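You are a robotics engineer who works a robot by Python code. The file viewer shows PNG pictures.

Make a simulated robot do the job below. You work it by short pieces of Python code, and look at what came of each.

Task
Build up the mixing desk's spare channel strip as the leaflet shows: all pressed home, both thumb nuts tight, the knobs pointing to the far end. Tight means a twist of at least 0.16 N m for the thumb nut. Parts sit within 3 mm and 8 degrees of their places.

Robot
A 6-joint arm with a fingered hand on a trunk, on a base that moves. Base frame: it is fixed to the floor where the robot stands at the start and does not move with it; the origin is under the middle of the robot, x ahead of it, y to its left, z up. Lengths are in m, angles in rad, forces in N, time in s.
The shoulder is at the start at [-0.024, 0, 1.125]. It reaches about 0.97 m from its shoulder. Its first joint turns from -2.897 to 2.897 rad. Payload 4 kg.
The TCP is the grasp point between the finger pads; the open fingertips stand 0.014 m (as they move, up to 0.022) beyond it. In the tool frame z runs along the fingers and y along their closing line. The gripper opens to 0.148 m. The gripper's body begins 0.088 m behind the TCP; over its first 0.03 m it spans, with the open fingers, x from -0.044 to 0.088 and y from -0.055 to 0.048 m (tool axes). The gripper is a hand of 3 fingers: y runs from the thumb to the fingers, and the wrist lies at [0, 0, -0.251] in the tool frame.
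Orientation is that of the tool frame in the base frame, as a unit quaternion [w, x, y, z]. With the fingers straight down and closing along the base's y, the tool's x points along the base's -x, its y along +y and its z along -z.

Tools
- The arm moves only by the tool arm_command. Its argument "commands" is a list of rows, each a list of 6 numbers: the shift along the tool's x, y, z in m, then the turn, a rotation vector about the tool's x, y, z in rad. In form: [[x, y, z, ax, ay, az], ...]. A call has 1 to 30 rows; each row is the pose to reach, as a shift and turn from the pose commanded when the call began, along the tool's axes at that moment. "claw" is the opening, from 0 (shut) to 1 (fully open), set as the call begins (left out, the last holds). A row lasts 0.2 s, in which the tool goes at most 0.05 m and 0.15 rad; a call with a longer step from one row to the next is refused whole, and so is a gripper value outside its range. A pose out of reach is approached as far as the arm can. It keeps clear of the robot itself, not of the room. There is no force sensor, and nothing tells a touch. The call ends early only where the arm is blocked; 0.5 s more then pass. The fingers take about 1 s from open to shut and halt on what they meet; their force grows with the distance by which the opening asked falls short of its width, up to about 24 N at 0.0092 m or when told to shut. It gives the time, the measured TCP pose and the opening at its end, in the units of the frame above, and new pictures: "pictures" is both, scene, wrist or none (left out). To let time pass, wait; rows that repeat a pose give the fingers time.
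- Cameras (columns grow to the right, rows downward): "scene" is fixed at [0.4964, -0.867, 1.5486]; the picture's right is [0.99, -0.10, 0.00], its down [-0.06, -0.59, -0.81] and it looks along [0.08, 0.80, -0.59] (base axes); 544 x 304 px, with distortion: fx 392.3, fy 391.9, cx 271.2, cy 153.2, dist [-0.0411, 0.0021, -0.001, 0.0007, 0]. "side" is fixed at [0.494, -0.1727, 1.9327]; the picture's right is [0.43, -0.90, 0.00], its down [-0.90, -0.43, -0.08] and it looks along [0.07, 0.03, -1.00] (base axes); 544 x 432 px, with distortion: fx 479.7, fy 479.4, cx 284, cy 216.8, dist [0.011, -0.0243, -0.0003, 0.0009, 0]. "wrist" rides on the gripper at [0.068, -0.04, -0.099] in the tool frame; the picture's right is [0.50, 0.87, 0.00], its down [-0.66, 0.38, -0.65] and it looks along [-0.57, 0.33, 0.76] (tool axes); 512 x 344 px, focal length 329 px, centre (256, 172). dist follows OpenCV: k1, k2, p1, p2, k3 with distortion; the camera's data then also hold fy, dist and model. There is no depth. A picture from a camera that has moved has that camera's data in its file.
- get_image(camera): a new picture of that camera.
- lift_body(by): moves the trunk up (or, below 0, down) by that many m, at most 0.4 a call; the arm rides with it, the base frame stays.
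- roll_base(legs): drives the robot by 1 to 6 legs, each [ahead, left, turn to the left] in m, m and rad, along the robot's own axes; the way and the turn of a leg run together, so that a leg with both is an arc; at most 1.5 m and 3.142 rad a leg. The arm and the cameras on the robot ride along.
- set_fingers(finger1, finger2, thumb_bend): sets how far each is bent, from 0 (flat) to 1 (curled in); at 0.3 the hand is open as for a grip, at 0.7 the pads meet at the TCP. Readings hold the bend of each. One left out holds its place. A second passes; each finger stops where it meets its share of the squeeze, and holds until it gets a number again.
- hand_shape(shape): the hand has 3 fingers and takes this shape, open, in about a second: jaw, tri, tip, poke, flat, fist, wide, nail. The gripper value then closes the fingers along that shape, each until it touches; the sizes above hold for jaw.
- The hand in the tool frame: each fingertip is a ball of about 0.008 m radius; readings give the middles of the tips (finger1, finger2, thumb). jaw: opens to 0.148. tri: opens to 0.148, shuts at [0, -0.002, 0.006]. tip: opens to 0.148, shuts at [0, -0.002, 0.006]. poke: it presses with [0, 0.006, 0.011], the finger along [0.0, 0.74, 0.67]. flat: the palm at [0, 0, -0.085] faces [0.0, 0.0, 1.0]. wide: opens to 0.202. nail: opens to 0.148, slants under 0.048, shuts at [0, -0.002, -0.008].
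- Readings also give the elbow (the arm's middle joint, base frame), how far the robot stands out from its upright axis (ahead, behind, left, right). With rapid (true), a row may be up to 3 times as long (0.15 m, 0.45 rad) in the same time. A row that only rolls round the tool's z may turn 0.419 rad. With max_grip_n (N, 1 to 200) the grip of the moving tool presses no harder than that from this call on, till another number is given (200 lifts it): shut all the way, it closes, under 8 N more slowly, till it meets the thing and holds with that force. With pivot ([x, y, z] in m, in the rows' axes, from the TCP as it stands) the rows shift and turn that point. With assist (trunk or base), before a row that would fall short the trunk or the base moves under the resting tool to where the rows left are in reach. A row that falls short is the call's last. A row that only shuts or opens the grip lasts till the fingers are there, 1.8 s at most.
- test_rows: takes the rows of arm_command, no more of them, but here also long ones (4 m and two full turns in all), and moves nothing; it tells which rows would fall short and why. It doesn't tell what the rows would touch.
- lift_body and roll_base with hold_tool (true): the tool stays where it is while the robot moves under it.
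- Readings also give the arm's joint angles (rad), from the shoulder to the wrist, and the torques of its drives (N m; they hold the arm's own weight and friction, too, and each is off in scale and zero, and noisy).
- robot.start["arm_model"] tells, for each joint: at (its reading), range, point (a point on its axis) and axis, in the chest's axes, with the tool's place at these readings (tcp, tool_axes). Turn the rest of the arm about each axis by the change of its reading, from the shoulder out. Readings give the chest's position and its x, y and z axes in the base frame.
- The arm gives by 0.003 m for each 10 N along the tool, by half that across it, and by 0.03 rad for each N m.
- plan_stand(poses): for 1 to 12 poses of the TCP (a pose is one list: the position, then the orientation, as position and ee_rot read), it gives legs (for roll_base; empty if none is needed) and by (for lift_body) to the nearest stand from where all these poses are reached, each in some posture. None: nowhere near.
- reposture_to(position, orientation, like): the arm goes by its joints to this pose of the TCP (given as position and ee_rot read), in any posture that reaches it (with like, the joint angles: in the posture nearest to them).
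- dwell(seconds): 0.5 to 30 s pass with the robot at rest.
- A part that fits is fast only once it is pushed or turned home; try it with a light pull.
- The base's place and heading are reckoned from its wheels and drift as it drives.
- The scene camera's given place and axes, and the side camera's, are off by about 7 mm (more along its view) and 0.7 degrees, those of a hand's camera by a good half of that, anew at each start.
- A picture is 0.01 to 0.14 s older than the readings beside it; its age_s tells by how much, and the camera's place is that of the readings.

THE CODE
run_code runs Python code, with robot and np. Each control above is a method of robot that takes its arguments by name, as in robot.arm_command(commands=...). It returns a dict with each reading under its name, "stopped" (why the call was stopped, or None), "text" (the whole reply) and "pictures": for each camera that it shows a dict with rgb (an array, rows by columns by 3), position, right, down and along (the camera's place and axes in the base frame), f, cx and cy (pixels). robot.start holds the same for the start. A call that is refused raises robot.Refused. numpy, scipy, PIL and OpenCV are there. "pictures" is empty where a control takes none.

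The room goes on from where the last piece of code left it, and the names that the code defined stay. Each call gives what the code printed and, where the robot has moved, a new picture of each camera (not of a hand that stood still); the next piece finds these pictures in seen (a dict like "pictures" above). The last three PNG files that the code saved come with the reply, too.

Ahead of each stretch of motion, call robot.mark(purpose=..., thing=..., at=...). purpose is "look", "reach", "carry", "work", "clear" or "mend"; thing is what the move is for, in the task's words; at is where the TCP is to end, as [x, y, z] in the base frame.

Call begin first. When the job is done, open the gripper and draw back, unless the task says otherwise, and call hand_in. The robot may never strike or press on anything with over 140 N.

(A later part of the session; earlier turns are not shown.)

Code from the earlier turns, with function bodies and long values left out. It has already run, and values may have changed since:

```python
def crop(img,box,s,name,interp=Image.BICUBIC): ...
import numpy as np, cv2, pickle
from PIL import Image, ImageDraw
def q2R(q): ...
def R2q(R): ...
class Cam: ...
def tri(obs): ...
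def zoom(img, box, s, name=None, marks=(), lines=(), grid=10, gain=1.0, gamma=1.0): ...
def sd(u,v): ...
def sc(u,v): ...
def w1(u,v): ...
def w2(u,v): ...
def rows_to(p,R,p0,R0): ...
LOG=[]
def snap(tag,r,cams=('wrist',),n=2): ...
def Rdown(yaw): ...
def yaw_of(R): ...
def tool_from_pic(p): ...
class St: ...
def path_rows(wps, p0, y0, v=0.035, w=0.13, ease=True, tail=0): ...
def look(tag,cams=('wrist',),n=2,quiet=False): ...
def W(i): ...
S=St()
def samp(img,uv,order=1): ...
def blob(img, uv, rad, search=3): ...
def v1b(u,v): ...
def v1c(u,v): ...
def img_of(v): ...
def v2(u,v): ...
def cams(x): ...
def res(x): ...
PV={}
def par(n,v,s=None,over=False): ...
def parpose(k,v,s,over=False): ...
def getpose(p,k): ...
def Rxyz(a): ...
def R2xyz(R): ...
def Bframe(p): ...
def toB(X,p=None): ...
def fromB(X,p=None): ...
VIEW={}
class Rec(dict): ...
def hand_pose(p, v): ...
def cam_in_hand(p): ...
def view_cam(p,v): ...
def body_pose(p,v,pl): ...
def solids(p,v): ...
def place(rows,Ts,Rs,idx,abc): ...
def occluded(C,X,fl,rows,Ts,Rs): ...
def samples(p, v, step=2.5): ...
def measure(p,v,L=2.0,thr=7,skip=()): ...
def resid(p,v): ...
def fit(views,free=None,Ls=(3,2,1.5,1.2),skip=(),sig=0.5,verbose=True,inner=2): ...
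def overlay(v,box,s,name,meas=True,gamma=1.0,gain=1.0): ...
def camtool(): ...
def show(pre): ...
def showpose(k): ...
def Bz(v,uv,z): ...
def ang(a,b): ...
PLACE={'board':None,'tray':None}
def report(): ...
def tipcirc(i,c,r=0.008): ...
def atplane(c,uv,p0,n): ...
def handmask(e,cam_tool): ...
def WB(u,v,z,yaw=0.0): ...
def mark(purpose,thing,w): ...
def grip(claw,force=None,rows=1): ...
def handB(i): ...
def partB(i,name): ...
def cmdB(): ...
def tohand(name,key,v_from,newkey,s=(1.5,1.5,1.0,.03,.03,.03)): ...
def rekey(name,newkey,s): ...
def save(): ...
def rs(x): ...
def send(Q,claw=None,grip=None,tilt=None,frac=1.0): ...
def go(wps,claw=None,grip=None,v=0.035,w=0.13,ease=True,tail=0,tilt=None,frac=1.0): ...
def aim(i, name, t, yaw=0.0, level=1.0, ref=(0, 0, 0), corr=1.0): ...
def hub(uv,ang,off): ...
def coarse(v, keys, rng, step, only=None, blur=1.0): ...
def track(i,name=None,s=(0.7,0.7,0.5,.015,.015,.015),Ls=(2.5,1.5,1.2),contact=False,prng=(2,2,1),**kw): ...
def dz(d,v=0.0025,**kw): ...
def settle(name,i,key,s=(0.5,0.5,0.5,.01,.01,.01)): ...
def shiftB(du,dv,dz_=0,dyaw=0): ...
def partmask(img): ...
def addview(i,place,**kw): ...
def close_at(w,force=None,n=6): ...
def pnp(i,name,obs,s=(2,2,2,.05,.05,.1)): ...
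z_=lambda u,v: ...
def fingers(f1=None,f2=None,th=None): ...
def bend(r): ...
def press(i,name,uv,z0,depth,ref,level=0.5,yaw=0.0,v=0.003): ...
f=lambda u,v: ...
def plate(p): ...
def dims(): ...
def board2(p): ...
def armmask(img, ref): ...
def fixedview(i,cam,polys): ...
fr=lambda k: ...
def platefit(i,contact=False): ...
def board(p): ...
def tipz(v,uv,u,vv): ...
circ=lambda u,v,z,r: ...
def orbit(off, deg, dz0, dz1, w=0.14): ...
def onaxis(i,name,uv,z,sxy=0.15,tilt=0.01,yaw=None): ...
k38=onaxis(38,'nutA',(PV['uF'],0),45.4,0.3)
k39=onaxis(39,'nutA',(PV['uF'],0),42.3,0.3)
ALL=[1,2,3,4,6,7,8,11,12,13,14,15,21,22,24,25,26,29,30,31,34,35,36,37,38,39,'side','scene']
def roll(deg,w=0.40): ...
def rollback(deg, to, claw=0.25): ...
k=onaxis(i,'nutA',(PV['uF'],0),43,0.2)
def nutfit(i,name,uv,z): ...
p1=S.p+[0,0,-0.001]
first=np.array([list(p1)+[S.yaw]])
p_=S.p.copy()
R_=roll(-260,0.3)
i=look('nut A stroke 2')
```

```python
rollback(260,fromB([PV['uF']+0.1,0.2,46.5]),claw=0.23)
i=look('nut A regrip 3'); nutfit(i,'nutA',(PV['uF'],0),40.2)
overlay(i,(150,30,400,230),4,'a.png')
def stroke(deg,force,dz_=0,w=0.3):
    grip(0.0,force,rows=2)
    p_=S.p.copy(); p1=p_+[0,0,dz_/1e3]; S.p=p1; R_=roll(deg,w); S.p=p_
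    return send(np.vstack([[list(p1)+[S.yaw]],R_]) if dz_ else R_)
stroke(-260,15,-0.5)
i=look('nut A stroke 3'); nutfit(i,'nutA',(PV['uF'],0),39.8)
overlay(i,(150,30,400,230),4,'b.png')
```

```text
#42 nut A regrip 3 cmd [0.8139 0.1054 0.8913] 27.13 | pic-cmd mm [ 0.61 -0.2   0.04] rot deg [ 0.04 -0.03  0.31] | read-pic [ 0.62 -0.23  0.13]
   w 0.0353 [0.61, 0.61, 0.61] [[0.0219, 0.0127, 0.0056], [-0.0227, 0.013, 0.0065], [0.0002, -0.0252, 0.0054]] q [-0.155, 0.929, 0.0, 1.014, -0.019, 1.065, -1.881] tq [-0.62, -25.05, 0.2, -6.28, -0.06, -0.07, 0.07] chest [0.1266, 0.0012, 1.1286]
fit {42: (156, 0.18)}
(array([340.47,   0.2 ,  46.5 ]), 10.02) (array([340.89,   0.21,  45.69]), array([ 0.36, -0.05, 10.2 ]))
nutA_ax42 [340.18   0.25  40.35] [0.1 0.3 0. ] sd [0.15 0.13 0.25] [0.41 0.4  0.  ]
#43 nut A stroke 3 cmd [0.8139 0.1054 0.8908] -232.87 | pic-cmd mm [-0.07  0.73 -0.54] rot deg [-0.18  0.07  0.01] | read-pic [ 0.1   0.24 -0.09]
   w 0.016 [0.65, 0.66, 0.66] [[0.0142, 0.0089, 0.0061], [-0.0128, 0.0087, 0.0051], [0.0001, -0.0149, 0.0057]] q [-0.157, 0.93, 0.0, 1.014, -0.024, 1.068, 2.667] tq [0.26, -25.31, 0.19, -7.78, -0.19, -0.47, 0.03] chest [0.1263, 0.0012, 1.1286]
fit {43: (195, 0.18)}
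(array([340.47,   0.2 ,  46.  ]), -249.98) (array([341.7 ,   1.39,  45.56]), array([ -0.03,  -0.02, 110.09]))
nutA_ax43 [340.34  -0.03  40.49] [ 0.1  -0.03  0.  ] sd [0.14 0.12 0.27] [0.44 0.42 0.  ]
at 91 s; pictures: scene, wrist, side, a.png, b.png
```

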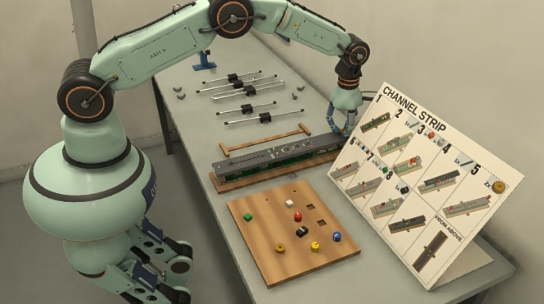

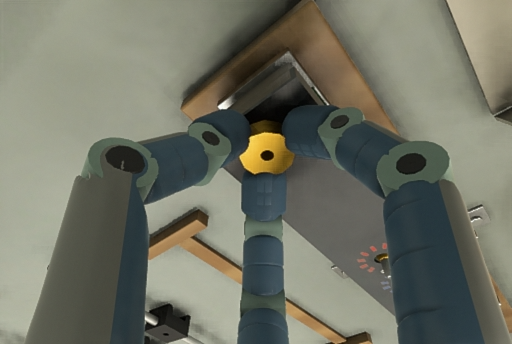

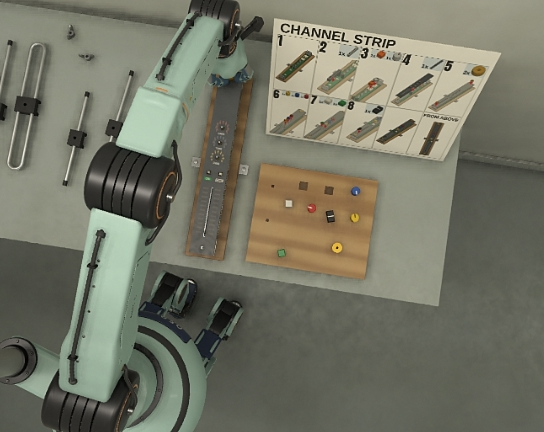

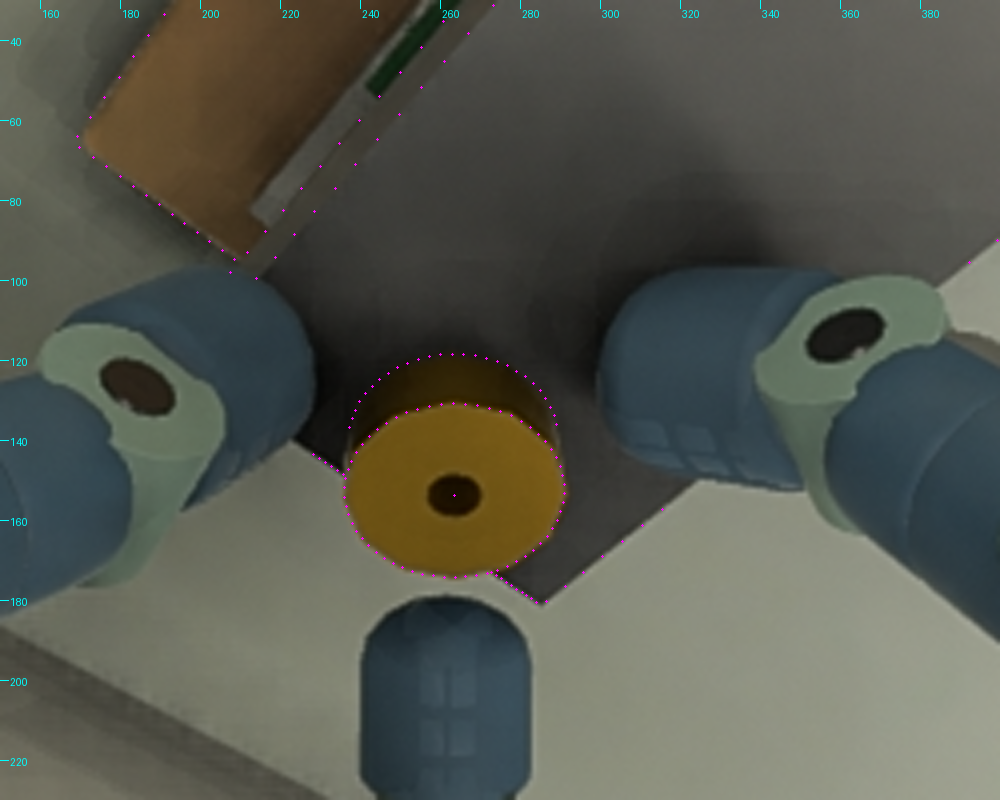

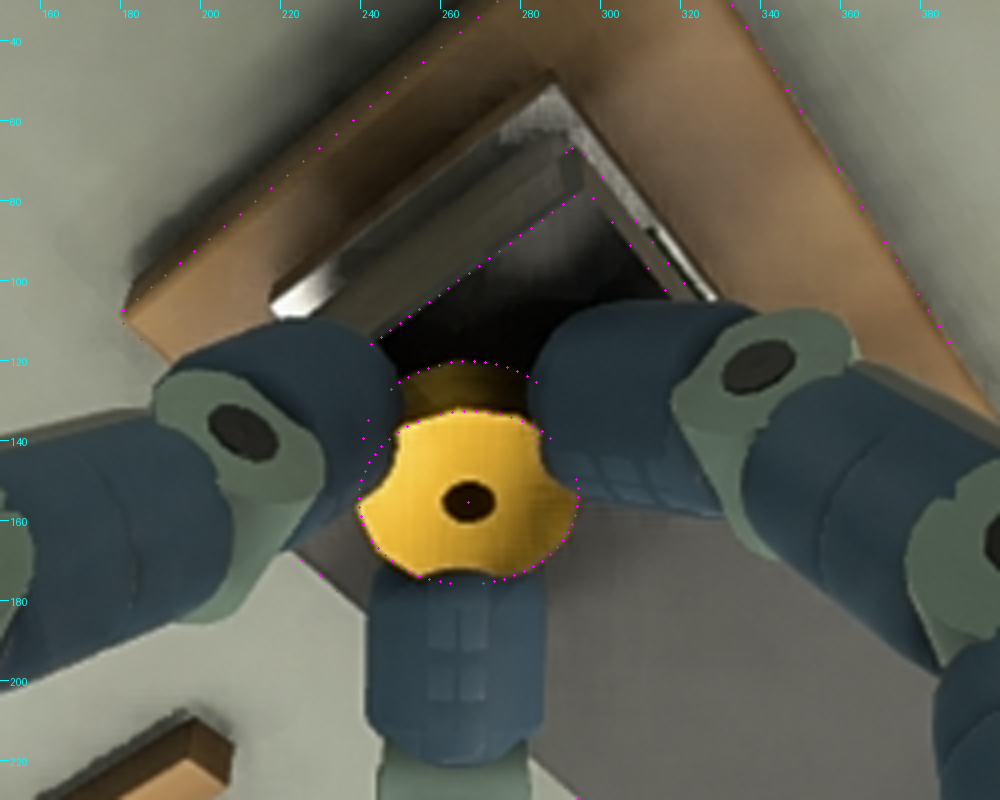

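```python
for n in range(2):
    rollback(260,fromB([PV['uF']-0.2,0.0,46.0]),claw=0.23)
    i=look('nut A open',quiet=True); nutfit(i,'nutA',(PV['uF'],0),39.8-0.6*n)
    stroke(-260,15)
    i=look('nut A stroke')
    if abs(S.r['joint torques'][6]-0.03)>0.12: break
nutfit(i,'nutA',(PV['uF'],0),39)
overlay(i,(150,30,400,230),4,'b.png')
```

```text
fit {44: (157, 0.2)}
(array([340.17,  -0.  ,  46.  ]), 10.02) (array([340.72,   0.17,  44.7 ]), array([ 0.53,  0.12, 10.24]))
nutA_ax44 [340.19   0.28  39.73] [0.14 0.19 0.  ] sd [0.15 0.13 0.25] [0.41 0.41 0.  ]
#45 nut A stroke cmd [0.8136 0.1052 0.8908] -232.87 | pic-cmd mm [-1.65  1.18  0.04] rot deg [ 0.1   0.32 -0.06] | read-pic [ 2.5   1.37 -1.66]
   w 0.0183 [0.65, 0.67, 0.65] [[0.0151, 0.009, 0.0059], [-0.0118, 0.0074, 0.0042], [0.0002, -0.0157, 0.0061]] q [-0.157, 0.93, 0.0, 1.014, -0.021, 1.072, 2.665] tq [-0.19, -29.05, -0.1, -8.65, -0.24, -0.42, 0.01] chest [0.1268, 0.0014, 1.1286]
fit {46: (158, 0.19)}
(array([340.17,  -0.  ,  46.  ]), 10.02) (array([339.89,   0.72,  46.23]), array([ 0.3 , -0.02, 10.19]))
nutA_ax46 [340.25   0.26  38.98] [0.2 0.2 0. ] sd [0.15 0.13 0.25] [0.41 0.41 0.  ]
#47 nut A stroke cmd [0.8136 0.1052 0.8908] -232.87 | pic-cmd mm [-0.18 -0.78  1.05] rot deg [-0.12 -0.05 -0.31] | read-pic [ 1.43  0.03 -0.77]
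   w 0.0169 [0.66, 0.66, 0.65] [[0.0144, 0.0084, 0.0065], [-0.014, 0.0076, 0.0051], [0.0006, -0.0158, 0.0044]] q [-0.155, 0.929, 0.0, 1.016, -0.026, 1.066, 2.67] tq [-3.39, -26.28, 0.02, -6.31, 0.86, 0.46, -0.01] chest [0.1268, 0.0009, 1.1286]
fit {47: (186, 0.16)}
(array([340.17,  -0.  ,  46.  ]), -249.98) (array([341.89,  -1.33,  46.27]), array([ -0.27,  -0.1 , 110.37]))
nutA_ax47 [340.28  -0.14  39.29] [ 0.2  -0.06  0.  ] sd [0.15 0.14 0.28] [0.46 0.45 0.  ]
at 110 s; pictures: scene, wrist, side, b.png
```

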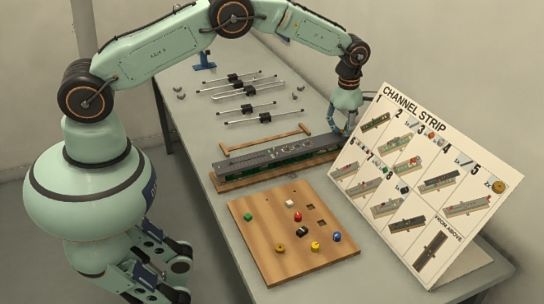

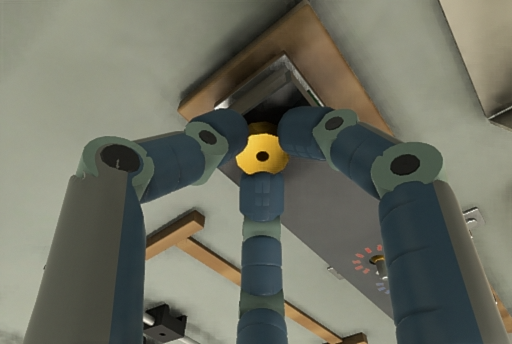

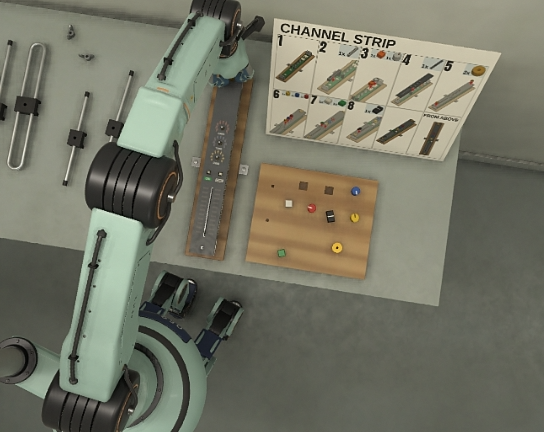

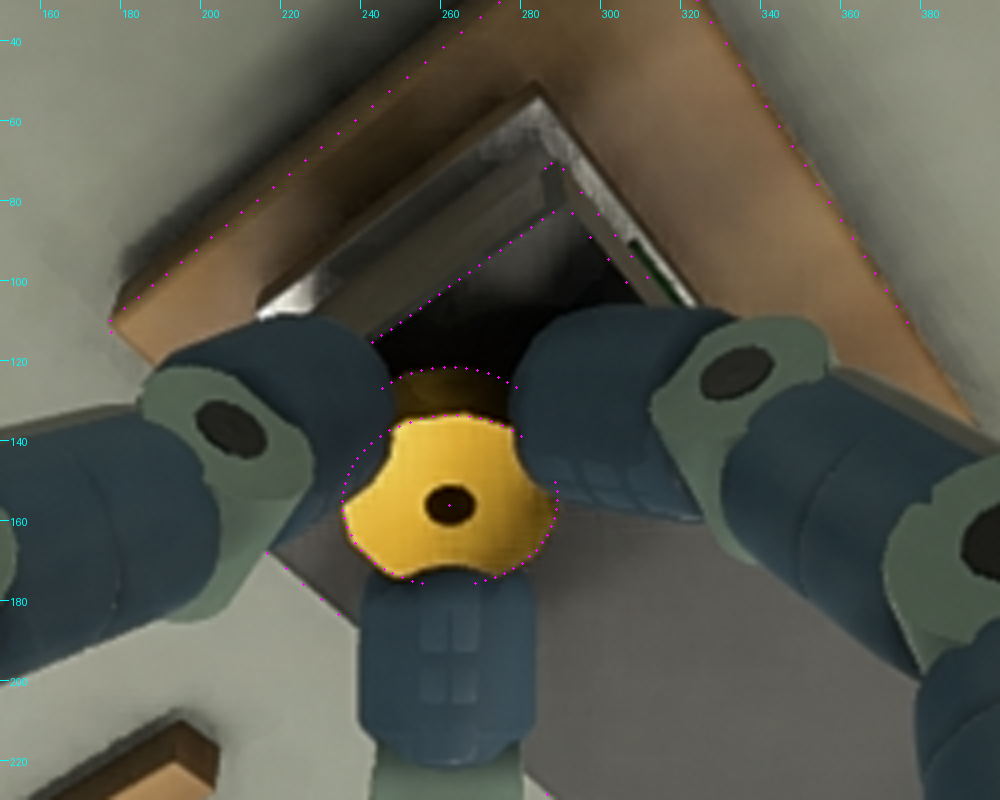

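```python
rollback(260,fromB([PV['uF']-0.3,0.0,45.3]),claw=0.23)
i=look('nut A open',quiet=True); nutfit(i,'nutA',(PV['uF'],0),38.4)
overlay(i,(150,30,400,230),4,'a.png')
stroke(-260,24)
i=look('nut A stroke'); nutfit(i,'nutA',(PV['uF'],0),38.4)
overlay(i,(150,30,400,230),4,'b.png')
```

```text
fit {48: (164, 0.15)}
(array([340.07,   0.  ,  45.3 ]), 10.02) (array([339.7 ,   0.8 ,  45.24]), array([ 0.19,  0.09, 10.2 ]))
nutA_ax48 [340.19   0.22  38.56] [0.21 0.12 0.  ] sd [0.15 0.13 0.25] [0.42 0.41 0.  ]
#49 nut A stroke cmd [0.8135 0.1051 0.8901] -232.87 | pic-cmd mm [-1.21 -0.67 -0.16] rot deg [ 0.16 -0.02 -0.15] | read-pic [ 0.37 -0.15  1.44]
   w 0.0174 [0.66, 0.67, 0.65] [[0.0127, 0.0075, 0.0047], [-0.0119, 0.009, 0.0047], [0.0, -0.0164, 0.0062]] q [-0.154, 0.925, 0.0, 1.025, -0.019, 1.063, 2.662] tq [-2.67, -26.58, 0.18, -7.31, 0.71, -0.25, -0.04] chest [0.1266, 0.001, 1.1286]
fit {49: (139, 0.36)}
(array([340.07,   0.  ,  45.3 ]), -249.98) (array([340.5 ,  -1.26,  44.97]), array([ -0.11,  -0.37, 110.42]))
nutA_ax49 [340.22  -0.09  37.47] [-0.22 -0.14  0.  ] sd [0.16 0.17 0.36] [0.48 0.51 0.  ]
at 119 s; pictures: scene, wrist, side, a.png, b.png
```

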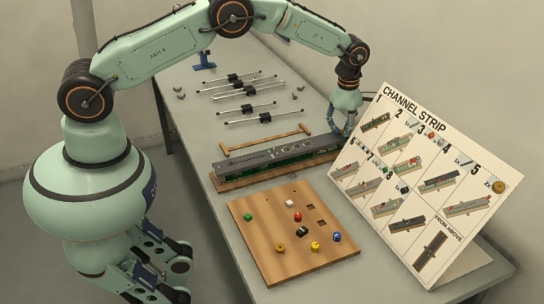

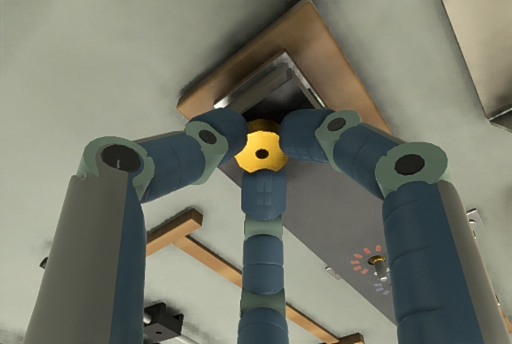

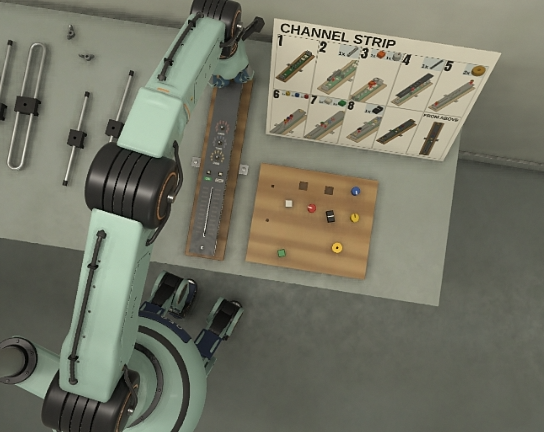

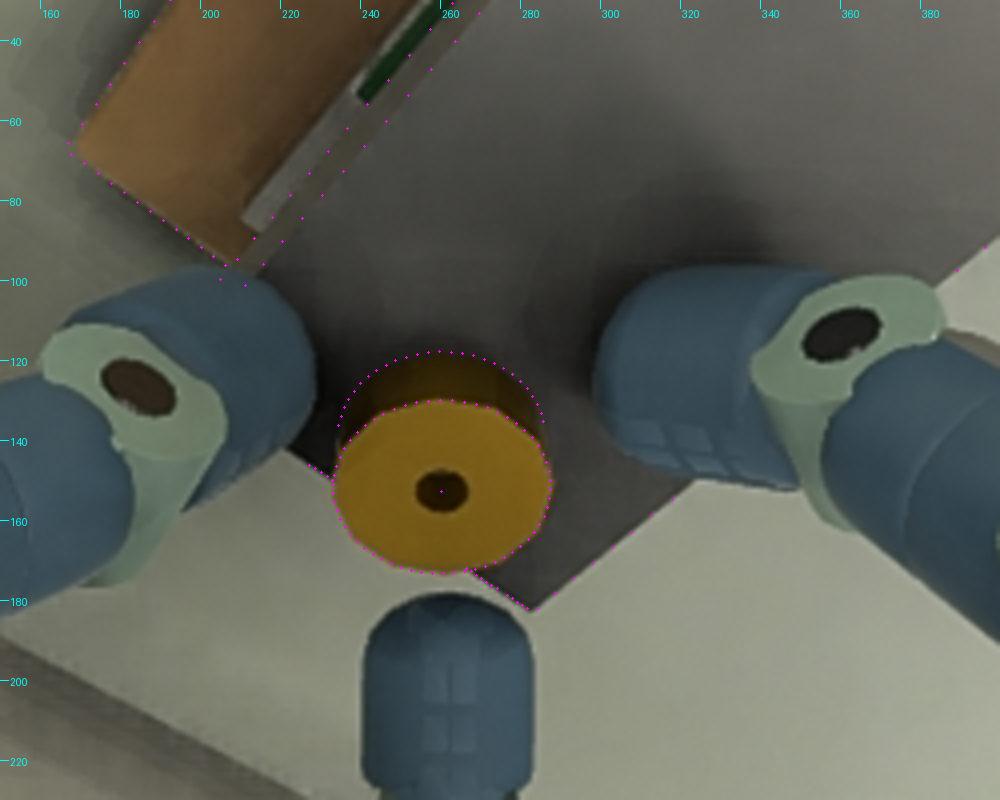

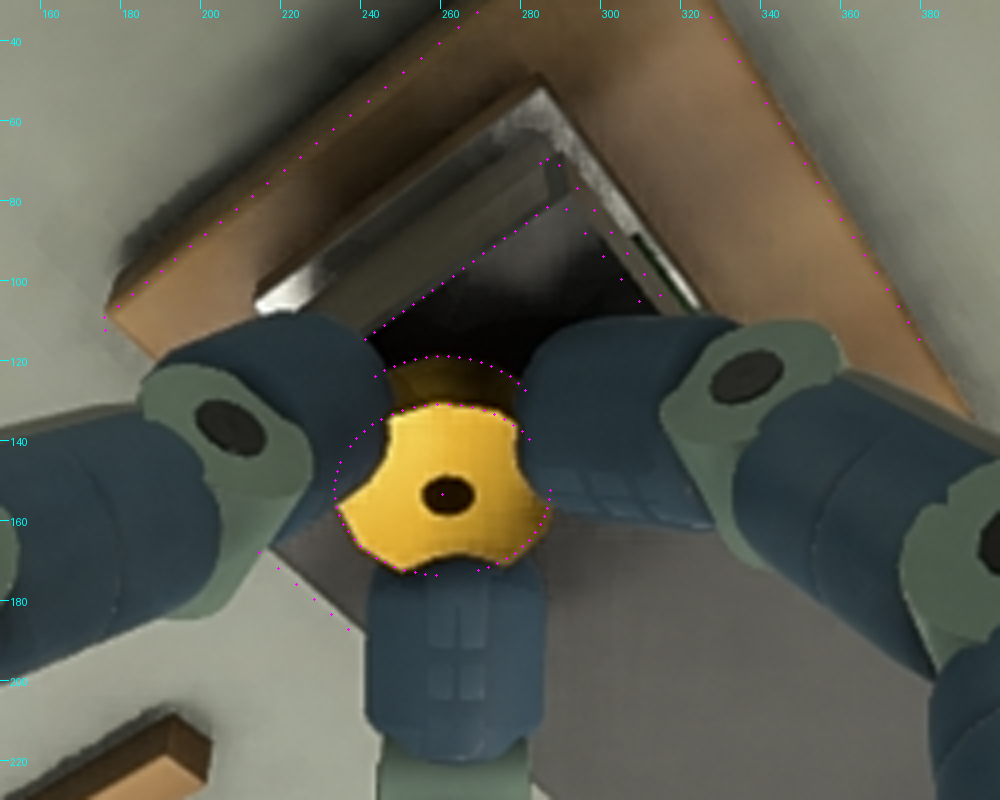

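```python
def nutphase(i,name,show_=False):
    c=view_cam(PV,i); t,R=body_pose(PV,i,VIEW[i]['place'][name]); img=VIEW[i]['img']
    an=np.radians(np.arange(0,360,2.0)); rs=np.arange(9.8,12.6,0.05)
    X=t+np.stack([rs[None]*np.cos(an)[:,None],rs[None]*np.sin(an)[:,None],0*an[:,None]*rs[None]],-1)
    pr=samp(img,c.proj(X)); g=np.linalg.norm(pr[:,8:]-pr[:,:-8],axis=2); w=np.maximum(g-0.6*g.max(1,keepdims=True),0)
    rr=(w*rs[4:-4]).sum(1)/(w.sum(1)+1e-9); ok=(g.max(1)>8)&(abs(rr-11.2)<0.7)
    A=np.c_[np.ones_like(an),np.cos(an),np.sin(an),np.cos(2*an),np.sin(2*an),np.cos(12*an),np.sin(12*an)]
    x=np.linalg.lstsq(A[ok],rr[ok],rcond=None)[0]
    return round(float(np.degrees(np.arctan2(x[6],x[5]))/12%30),1),round(float(np.hypot(x[5],x[6])),2),int(ok.sum())
for v in (40,42,44,46,48): print(v,nutphase(v,'nutA'))
for n in range(3): print(robot.dwell(seconds=0.5)['joint torques']) if n==0 else None
```

```text
40 (0.4, 0.14, 178)
42 (11.9, 0.13, 173)
44 (26.1, 0.16, 178)
46 (3.4, 0.16, 177)
48 (14.3, 0.13, 179)
[-2.37, -26.38, -0.04, -7.42, 0.65, -0.21, 0.04]
at 120 s; pictures: scene, wrist, side
```

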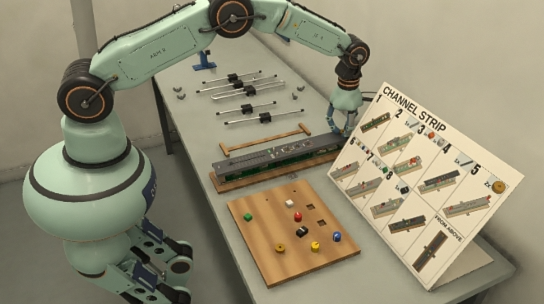

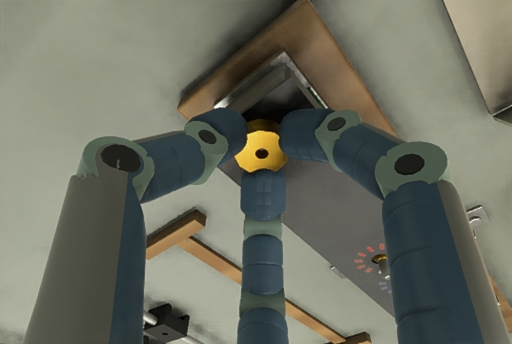

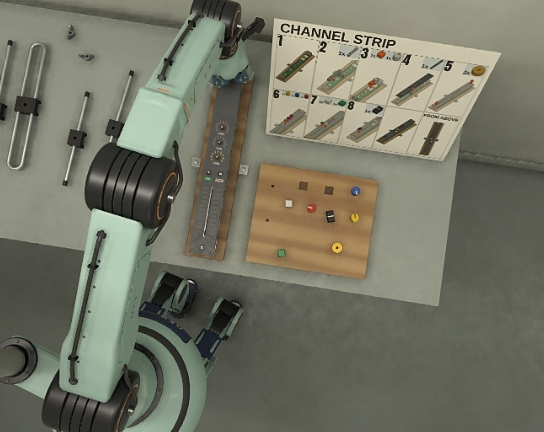

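```python
rollback(260,fromB([PV['uF']-0.3,-0.2,45.3]),claw=0.23)
i=look('nut A open'); nutfit(i,'nutA',(PV['uF'],0),38.0); print(nutphase(i,'nutA'))
overlay(i,(150,30,400,230),4,'a.png')
```

```text
#50 nut A open cmd [0.8136 0.1049 0.8901] 27.13 | pic-cmd mm [-0.89  1.43 -0.02] rot deg [0.19 0.29 0.15] | read-pic [ 0.48 -0.46  0.9 ]
   w 0.034 [0.61, 0.61, 0.61] [[0.0218, 0.0122, 0.006], [-0.0209, 0.0121, 0.006], [-0.0001, -0.0252, 0.0053]] q [-0.155, 0.932, 0.0, 1.011, -0.017, 1.073, -1.88] tq [-0.56, -24.58, 0.16, -6.71, -0.07, -0.02, 0.06] chest [0.1265, 0.0012, 1.1286]
fit {50: (156, 0.15)}
(array([340.07,  -0.2 ,  45.3 ]), 10.02) (array([339.75,   0.47,  45.13]), array([0.53, 0.31, 9.74]))
nutA_ax50 [340.25   0.26  38.14] [0.09 0.28 0.  ] sd [0.15 0.13 0.25] [0.41 0.4  0.  ]
(27.7, 0.16, 177)
at 124 s; pictures: scene, wrist, side, a.png
```

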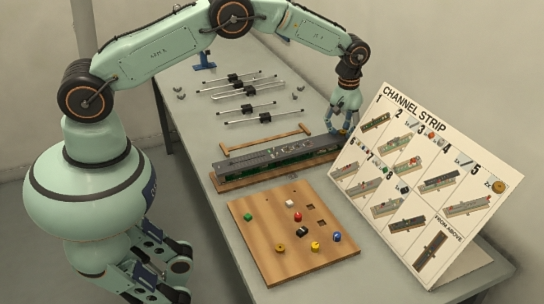

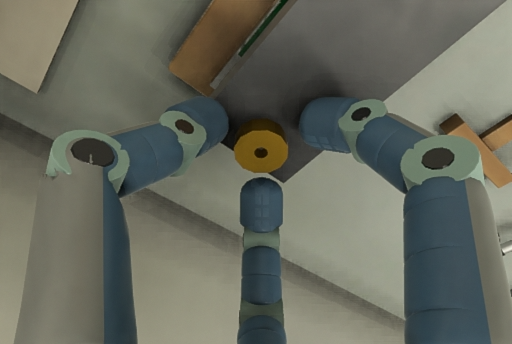

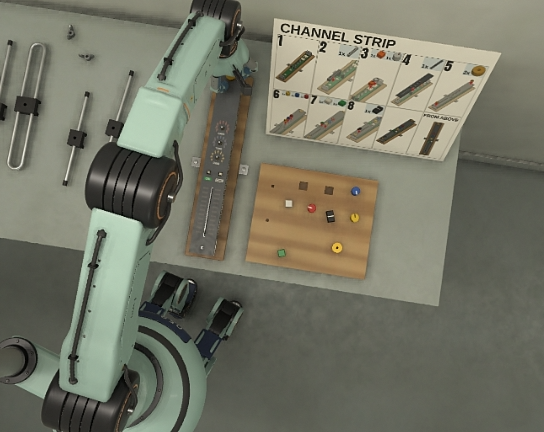

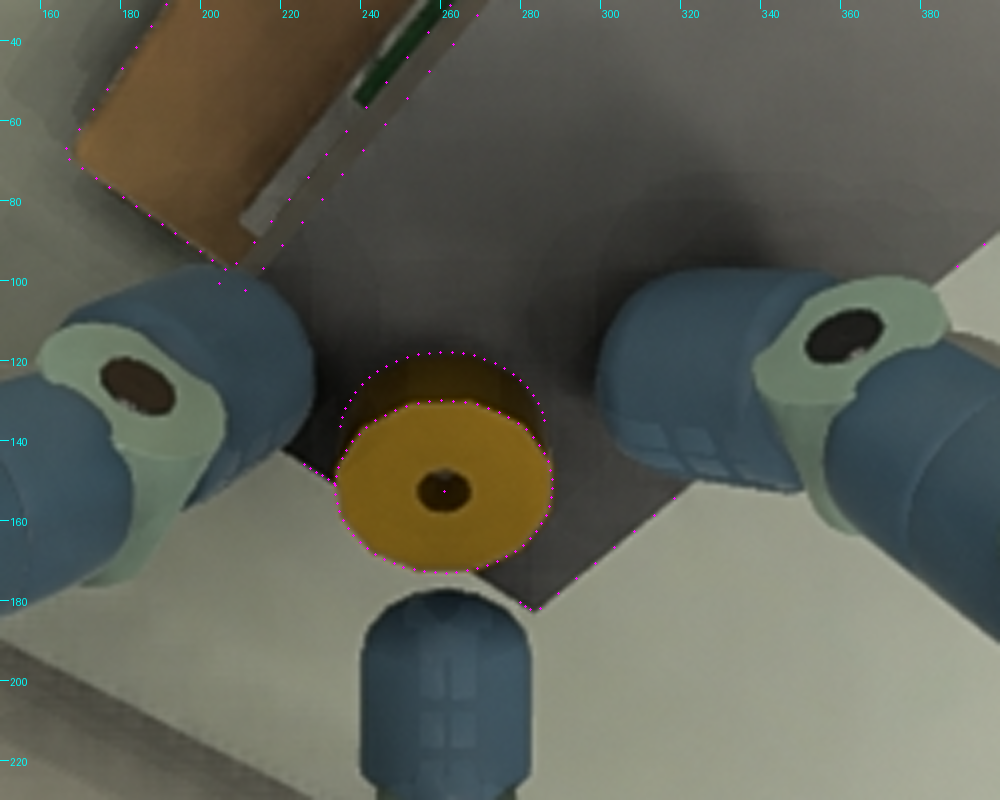

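```python
stroke(-260,24,-0.4)
i=look('nut A stroke'); nutfit(i,'nutA',(PV['uF'],0),37.8)
overlay(i,(150,30,400,230),4,'b.png')
```

```text
#51 nut A stroke cmd [0.8136 0.1049 0.8897] -232.87 | pic-cmd mm [-2.85  1.16  0.5 ] rot deg [0.01 0.02 0.24] | read-pic [ 1.14  1.31 -1.23]
   w 0.0169 [0.65, 0.68, 0.65] [[0.0179, 0.0055, 0.0045], [-0.0109, 0.0053, 0.0049], [-0.0001, -0.016, 0.0054]] q [-0.157, 0.925, 0.0, 1.028, -0.023, 1.058, 2.662] tq [1.64, -26.24, 0.03, -8.92, -0.67, -0.94, 0.26] chest [0.126, 0.0016, 1.1286]
fit {51: (187, 0.18)}
(array([340.07,  -0.2 ,  44.9 ]), -249.98) (array([340.05,   2.51,  44.86]), array([  0.01,  -0.11, 110.37]))
nutA_ax51 [340.31  -0.09  38.47] [ 0.09 -0.    0.  ] sd [0.14 0.13 0.28] [0.48 0.43 0.  ]
at 129 s; pictures: scene, wrist, side, b.png
```

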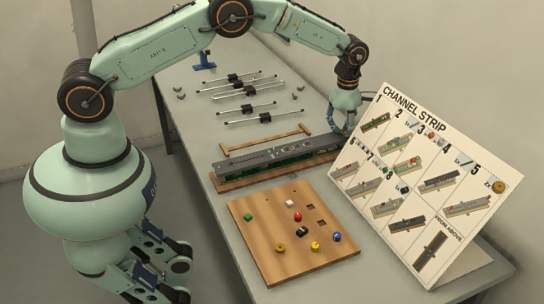

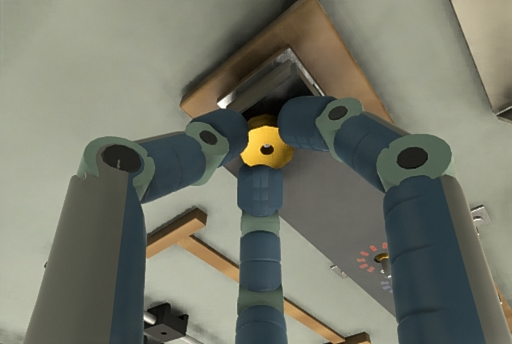

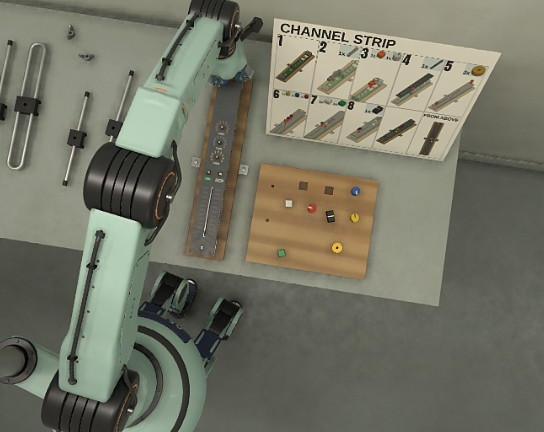

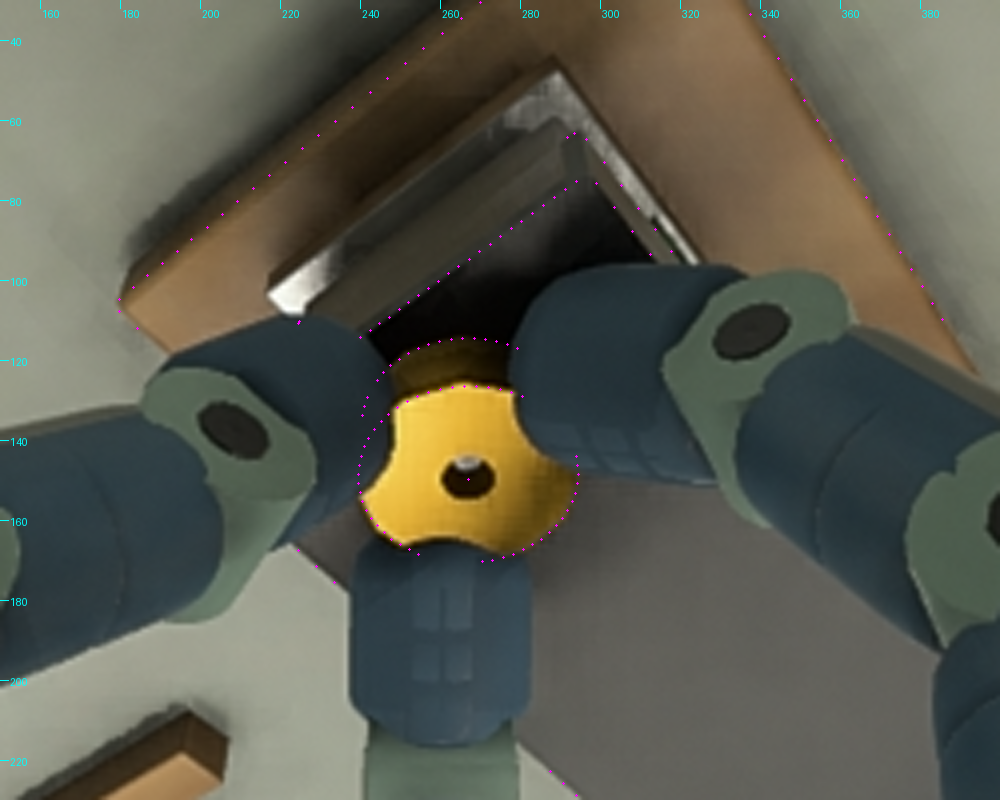

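```python
import os,glob
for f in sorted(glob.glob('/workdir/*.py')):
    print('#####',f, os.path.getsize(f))
import inspect
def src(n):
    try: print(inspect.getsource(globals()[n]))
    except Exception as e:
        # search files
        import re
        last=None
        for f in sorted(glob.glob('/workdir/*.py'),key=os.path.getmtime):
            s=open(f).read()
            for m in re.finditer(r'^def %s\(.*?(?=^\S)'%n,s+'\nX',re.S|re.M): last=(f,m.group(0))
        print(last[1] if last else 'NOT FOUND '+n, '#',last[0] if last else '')
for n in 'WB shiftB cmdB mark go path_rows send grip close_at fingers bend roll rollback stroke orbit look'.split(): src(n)
```

```text
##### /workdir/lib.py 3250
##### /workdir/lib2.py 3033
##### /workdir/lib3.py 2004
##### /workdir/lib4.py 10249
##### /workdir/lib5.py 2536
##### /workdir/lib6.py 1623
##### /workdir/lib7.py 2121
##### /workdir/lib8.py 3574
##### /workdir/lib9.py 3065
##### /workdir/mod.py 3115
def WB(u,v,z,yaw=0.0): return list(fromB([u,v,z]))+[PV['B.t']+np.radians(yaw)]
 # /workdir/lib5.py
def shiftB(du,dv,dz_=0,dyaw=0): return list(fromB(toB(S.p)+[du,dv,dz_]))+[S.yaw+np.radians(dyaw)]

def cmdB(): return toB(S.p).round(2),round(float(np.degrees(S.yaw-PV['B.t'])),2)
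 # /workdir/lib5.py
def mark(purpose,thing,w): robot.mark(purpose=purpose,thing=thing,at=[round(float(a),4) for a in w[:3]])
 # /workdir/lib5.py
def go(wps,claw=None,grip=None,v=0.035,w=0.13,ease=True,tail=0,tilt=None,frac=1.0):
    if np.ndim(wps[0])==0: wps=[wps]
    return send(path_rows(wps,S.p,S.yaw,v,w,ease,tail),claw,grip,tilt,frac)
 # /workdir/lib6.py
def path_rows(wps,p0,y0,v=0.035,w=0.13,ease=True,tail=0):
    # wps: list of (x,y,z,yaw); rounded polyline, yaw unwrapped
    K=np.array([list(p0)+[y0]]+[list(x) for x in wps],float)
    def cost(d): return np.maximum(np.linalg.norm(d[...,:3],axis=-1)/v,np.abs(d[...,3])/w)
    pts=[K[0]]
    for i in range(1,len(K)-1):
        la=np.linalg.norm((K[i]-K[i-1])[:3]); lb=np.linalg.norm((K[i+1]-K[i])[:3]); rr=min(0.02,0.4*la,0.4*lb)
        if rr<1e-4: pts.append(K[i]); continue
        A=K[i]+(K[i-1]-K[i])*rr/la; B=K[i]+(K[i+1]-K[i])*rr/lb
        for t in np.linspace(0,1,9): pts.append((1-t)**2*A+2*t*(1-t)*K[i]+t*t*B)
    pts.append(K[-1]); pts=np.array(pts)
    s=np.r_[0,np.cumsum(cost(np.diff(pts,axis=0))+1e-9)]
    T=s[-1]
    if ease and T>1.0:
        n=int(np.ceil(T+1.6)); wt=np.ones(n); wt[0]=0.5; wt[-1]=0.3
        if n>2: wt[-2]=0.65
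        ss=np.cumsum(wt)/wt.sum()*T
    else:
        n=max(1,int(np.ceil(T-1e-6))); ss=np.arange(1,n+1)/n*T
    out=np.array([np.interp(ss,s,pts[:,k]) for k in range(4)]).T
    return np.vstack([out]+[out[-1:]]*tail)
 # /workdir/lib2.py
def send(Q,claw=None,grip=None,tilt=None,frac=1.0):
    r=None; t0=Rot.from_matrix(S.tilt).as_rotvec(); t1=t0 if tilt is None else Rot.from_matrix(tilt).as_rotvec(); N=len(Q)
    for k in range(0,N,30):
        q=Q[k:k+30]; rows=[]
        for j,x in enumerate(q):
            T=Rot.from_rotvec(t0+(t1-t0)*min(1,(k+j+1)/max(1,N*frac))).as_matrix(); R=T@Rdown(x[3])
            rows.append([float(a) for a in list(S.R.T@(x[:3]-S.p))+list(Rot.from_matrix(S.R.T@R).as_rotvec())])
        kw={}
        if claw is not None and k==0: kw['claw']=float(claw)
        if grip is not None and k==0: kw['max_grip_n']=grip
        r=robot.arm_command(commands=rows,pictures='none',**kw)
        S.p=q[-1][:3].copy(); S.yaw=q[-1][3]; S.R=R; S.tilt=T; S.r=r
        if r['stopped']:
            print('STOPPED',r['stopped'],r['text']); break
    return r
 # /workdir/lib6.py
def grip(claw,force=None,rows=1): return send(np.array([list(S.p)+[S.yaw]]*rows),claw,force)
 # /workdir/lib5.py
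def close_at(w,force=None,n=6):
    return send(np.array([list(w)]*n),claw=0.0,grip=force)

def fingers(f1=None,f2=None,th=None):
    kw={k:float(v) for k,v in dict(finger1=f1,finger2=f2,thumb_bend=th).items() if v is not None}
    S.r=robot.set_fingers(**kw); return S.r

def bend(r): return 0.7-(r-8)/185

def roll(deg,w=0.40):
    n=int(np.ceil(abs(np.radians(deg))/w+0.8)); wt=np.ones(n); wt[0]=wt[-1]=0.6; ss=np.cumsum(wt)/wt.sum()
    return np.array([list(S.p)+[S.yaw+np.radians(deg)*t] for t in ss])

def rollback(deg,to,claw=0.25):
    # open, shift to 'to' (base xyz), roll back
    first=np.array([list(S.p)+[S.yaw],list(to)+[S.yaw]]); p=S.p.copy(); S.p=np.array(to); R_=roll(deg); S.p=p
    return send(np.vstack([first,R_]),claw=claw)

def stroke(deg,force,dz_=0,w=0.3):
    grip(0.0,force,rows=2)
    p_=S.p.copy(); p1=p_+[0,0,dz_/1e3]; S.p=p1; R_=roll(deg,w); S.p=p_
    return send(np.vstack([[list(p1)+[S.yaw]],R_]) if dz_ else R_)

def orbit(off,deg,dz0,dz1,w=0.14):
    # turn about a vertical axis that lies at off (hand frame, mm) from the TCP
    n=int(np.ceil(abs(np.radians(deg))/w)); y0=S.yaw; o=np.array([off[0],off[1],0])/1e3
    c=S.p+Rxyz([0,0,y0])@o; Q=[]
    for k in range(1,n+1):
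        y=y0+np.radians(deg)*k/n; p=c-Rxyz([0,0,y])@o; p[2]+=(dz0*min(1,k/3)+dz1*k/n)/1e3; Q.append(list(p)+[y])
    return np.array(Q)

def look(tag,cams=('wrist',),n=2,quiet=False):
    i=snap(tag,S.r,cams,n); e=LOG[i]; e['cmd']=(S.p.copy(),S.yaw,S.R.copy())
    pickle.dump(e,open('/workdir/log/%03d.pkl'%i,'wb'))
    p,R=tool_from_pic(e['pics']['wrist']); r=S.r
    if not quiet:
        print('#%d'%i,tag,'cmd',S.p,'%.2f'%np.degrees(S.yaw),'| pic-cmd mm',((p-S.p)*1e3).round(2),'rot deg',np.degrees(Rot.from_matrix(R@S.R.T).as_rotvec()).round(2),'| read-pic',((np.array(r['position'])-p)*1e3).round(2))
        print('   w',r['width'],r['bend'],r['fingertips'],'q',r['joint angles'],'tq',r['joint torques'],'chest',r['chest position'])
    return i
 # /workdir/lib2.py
at 129 s; pictures: none, as the robot has not moved
```

```python
print(cmdB(), S.r['joint torques'], S.r['joint angles'], S.r['width'], S.r['bend'], S.r['fingertips'])
for k in range(42,len(LOG)):
    e=LOG[k]; print(k,e.get('tag'), e['r']['joint torques'][-1] if 'r' in e else list(e.keys()))
for c in ('scene','side','wrist'):
    im=robot.get_image(camera=c)
    rgb=im['pictures'][c]['rgb']
    Image.fromarray(rgb).resize((rgb.shape[1]*2,rgb.shape[0]*2),Image.BICUBIC).save('/workdir/v_%s.png'%c)
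print({k:v for k,v in im.items() if k not in('pictures',)})
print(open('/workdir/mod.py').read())
```

```text
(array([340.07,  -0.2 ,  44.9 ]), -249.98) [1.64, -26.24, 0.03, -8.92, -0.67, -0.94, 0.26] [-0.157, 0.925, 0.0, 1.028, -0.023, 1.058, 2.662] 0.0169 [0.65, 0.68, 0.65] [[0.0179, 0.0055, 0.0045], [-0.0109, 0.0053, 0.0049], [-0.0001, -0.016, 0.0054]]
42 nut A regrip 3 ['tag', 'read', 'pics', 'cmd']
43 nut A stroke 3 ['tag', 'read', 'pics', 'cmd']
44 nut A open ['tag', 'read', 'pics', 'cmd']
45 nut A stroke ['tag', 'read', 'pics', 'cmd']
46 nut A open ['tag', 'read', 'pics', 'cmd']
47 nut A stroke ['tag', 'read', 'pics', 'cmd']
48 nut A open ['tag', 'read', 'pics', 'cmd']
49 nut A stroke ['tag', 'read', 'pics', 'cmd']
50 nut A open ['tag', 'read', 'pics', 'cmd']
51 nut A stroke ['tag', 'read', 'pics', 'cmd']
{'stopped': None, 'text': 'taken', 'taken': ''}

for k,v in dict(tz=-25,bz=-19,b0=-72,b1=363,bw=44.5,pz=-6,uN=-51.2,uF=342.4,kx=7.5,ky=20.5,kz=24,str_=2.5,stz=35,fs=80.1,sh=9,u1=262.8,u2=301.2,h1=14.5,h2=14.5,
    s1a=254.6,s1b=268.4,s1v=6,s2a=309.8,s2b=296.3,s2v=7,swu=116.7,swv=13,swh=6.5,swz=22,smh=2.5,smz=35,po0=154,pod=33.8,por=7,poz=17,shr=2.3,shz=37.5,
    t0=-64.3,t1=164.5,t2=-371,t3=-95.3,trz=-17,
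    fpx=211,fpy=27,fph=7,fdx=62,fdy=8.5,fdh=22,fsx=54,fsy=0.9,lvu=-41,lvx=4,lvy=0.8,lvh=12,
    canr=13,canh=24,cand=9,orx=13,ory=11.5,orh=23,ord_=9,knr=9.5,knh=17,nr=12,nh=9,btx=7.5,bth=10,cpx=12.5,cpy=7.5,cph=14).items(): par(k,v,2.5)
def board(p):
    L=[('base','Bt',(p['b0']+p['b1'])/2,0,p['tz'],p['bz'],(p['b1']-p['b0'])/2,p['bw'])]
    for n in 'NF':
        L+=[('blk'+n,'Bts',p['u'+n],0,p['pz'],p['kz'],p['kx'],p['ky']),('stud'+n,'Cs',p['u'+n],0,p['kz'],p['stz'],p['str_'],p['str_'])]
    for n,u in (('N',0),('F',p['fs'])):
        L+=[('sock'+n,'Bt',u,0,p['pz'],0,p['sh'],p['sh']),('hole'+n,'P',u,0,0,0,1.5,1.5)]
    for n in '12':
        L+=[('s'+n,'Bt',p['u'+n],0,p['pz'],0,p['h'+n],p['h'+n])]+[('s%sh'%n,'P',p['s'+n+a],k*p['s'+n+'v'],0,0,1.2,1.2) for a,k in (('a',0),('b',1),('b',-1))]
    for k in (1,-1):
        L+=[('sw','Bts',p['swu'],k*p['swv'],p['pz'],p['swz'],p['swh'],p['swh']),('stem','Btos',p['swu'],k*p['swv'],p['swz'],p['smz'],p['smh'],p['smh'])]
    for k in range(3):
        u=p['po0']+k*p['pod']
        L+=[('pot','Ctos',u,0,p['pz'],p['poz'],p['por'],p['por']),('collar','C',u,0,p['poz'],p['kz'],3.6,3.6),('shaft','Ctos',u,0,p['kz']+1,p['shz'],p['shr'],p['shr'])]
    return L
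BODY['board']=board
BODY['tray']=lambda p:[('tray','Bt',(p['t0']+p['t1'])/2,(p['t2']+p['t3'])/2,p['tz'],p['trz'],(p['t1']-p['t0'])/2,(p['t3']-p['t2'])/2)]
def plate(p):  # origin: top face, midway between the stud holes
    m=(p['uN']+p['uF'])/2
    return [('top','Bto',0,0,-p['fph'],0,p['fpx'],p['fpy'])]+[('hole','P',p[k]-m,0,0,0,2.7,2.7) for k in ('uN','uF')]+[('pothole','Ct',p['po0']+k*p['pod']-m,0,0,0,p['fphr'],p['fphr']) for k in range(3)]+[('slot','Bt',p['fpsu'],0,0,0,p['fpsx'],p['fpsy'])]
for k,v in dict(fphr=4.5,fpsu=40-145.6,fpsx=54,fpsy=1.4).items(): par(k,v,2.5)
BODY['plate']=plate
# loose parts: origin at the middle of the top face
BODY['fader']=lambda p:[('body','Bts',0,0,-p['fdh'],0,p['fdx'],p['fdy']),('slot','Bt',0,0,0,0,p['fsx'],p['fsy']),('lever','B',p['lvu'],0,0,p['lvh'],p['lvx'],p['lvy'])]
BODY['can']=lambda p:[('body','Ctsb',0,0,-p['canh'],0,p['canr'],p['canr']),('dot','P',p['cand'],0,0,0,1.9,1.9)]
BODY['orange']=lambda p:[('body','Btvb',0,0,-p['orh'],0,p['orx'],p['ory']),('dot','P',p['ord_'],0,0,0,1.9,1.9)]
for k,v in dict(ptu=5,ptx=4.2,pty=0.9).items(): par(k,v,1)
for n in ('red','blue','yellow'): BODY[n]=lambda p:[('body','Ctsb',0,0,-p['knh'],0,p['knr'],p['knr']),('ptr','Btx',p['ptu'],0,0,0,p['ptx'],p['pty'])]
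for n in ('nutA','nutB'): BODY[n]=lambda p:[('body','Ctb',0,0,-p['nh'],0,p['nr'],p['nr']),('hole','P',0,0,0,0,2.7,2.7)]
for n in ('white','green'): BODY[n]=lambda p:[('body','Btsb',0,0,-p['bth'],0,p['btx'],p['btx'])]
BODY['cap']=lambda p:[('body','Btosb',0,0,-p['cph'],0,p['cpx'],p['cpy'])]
at 129 s; pictures: v_scene.png, v_side.png, v_wrist.png
```

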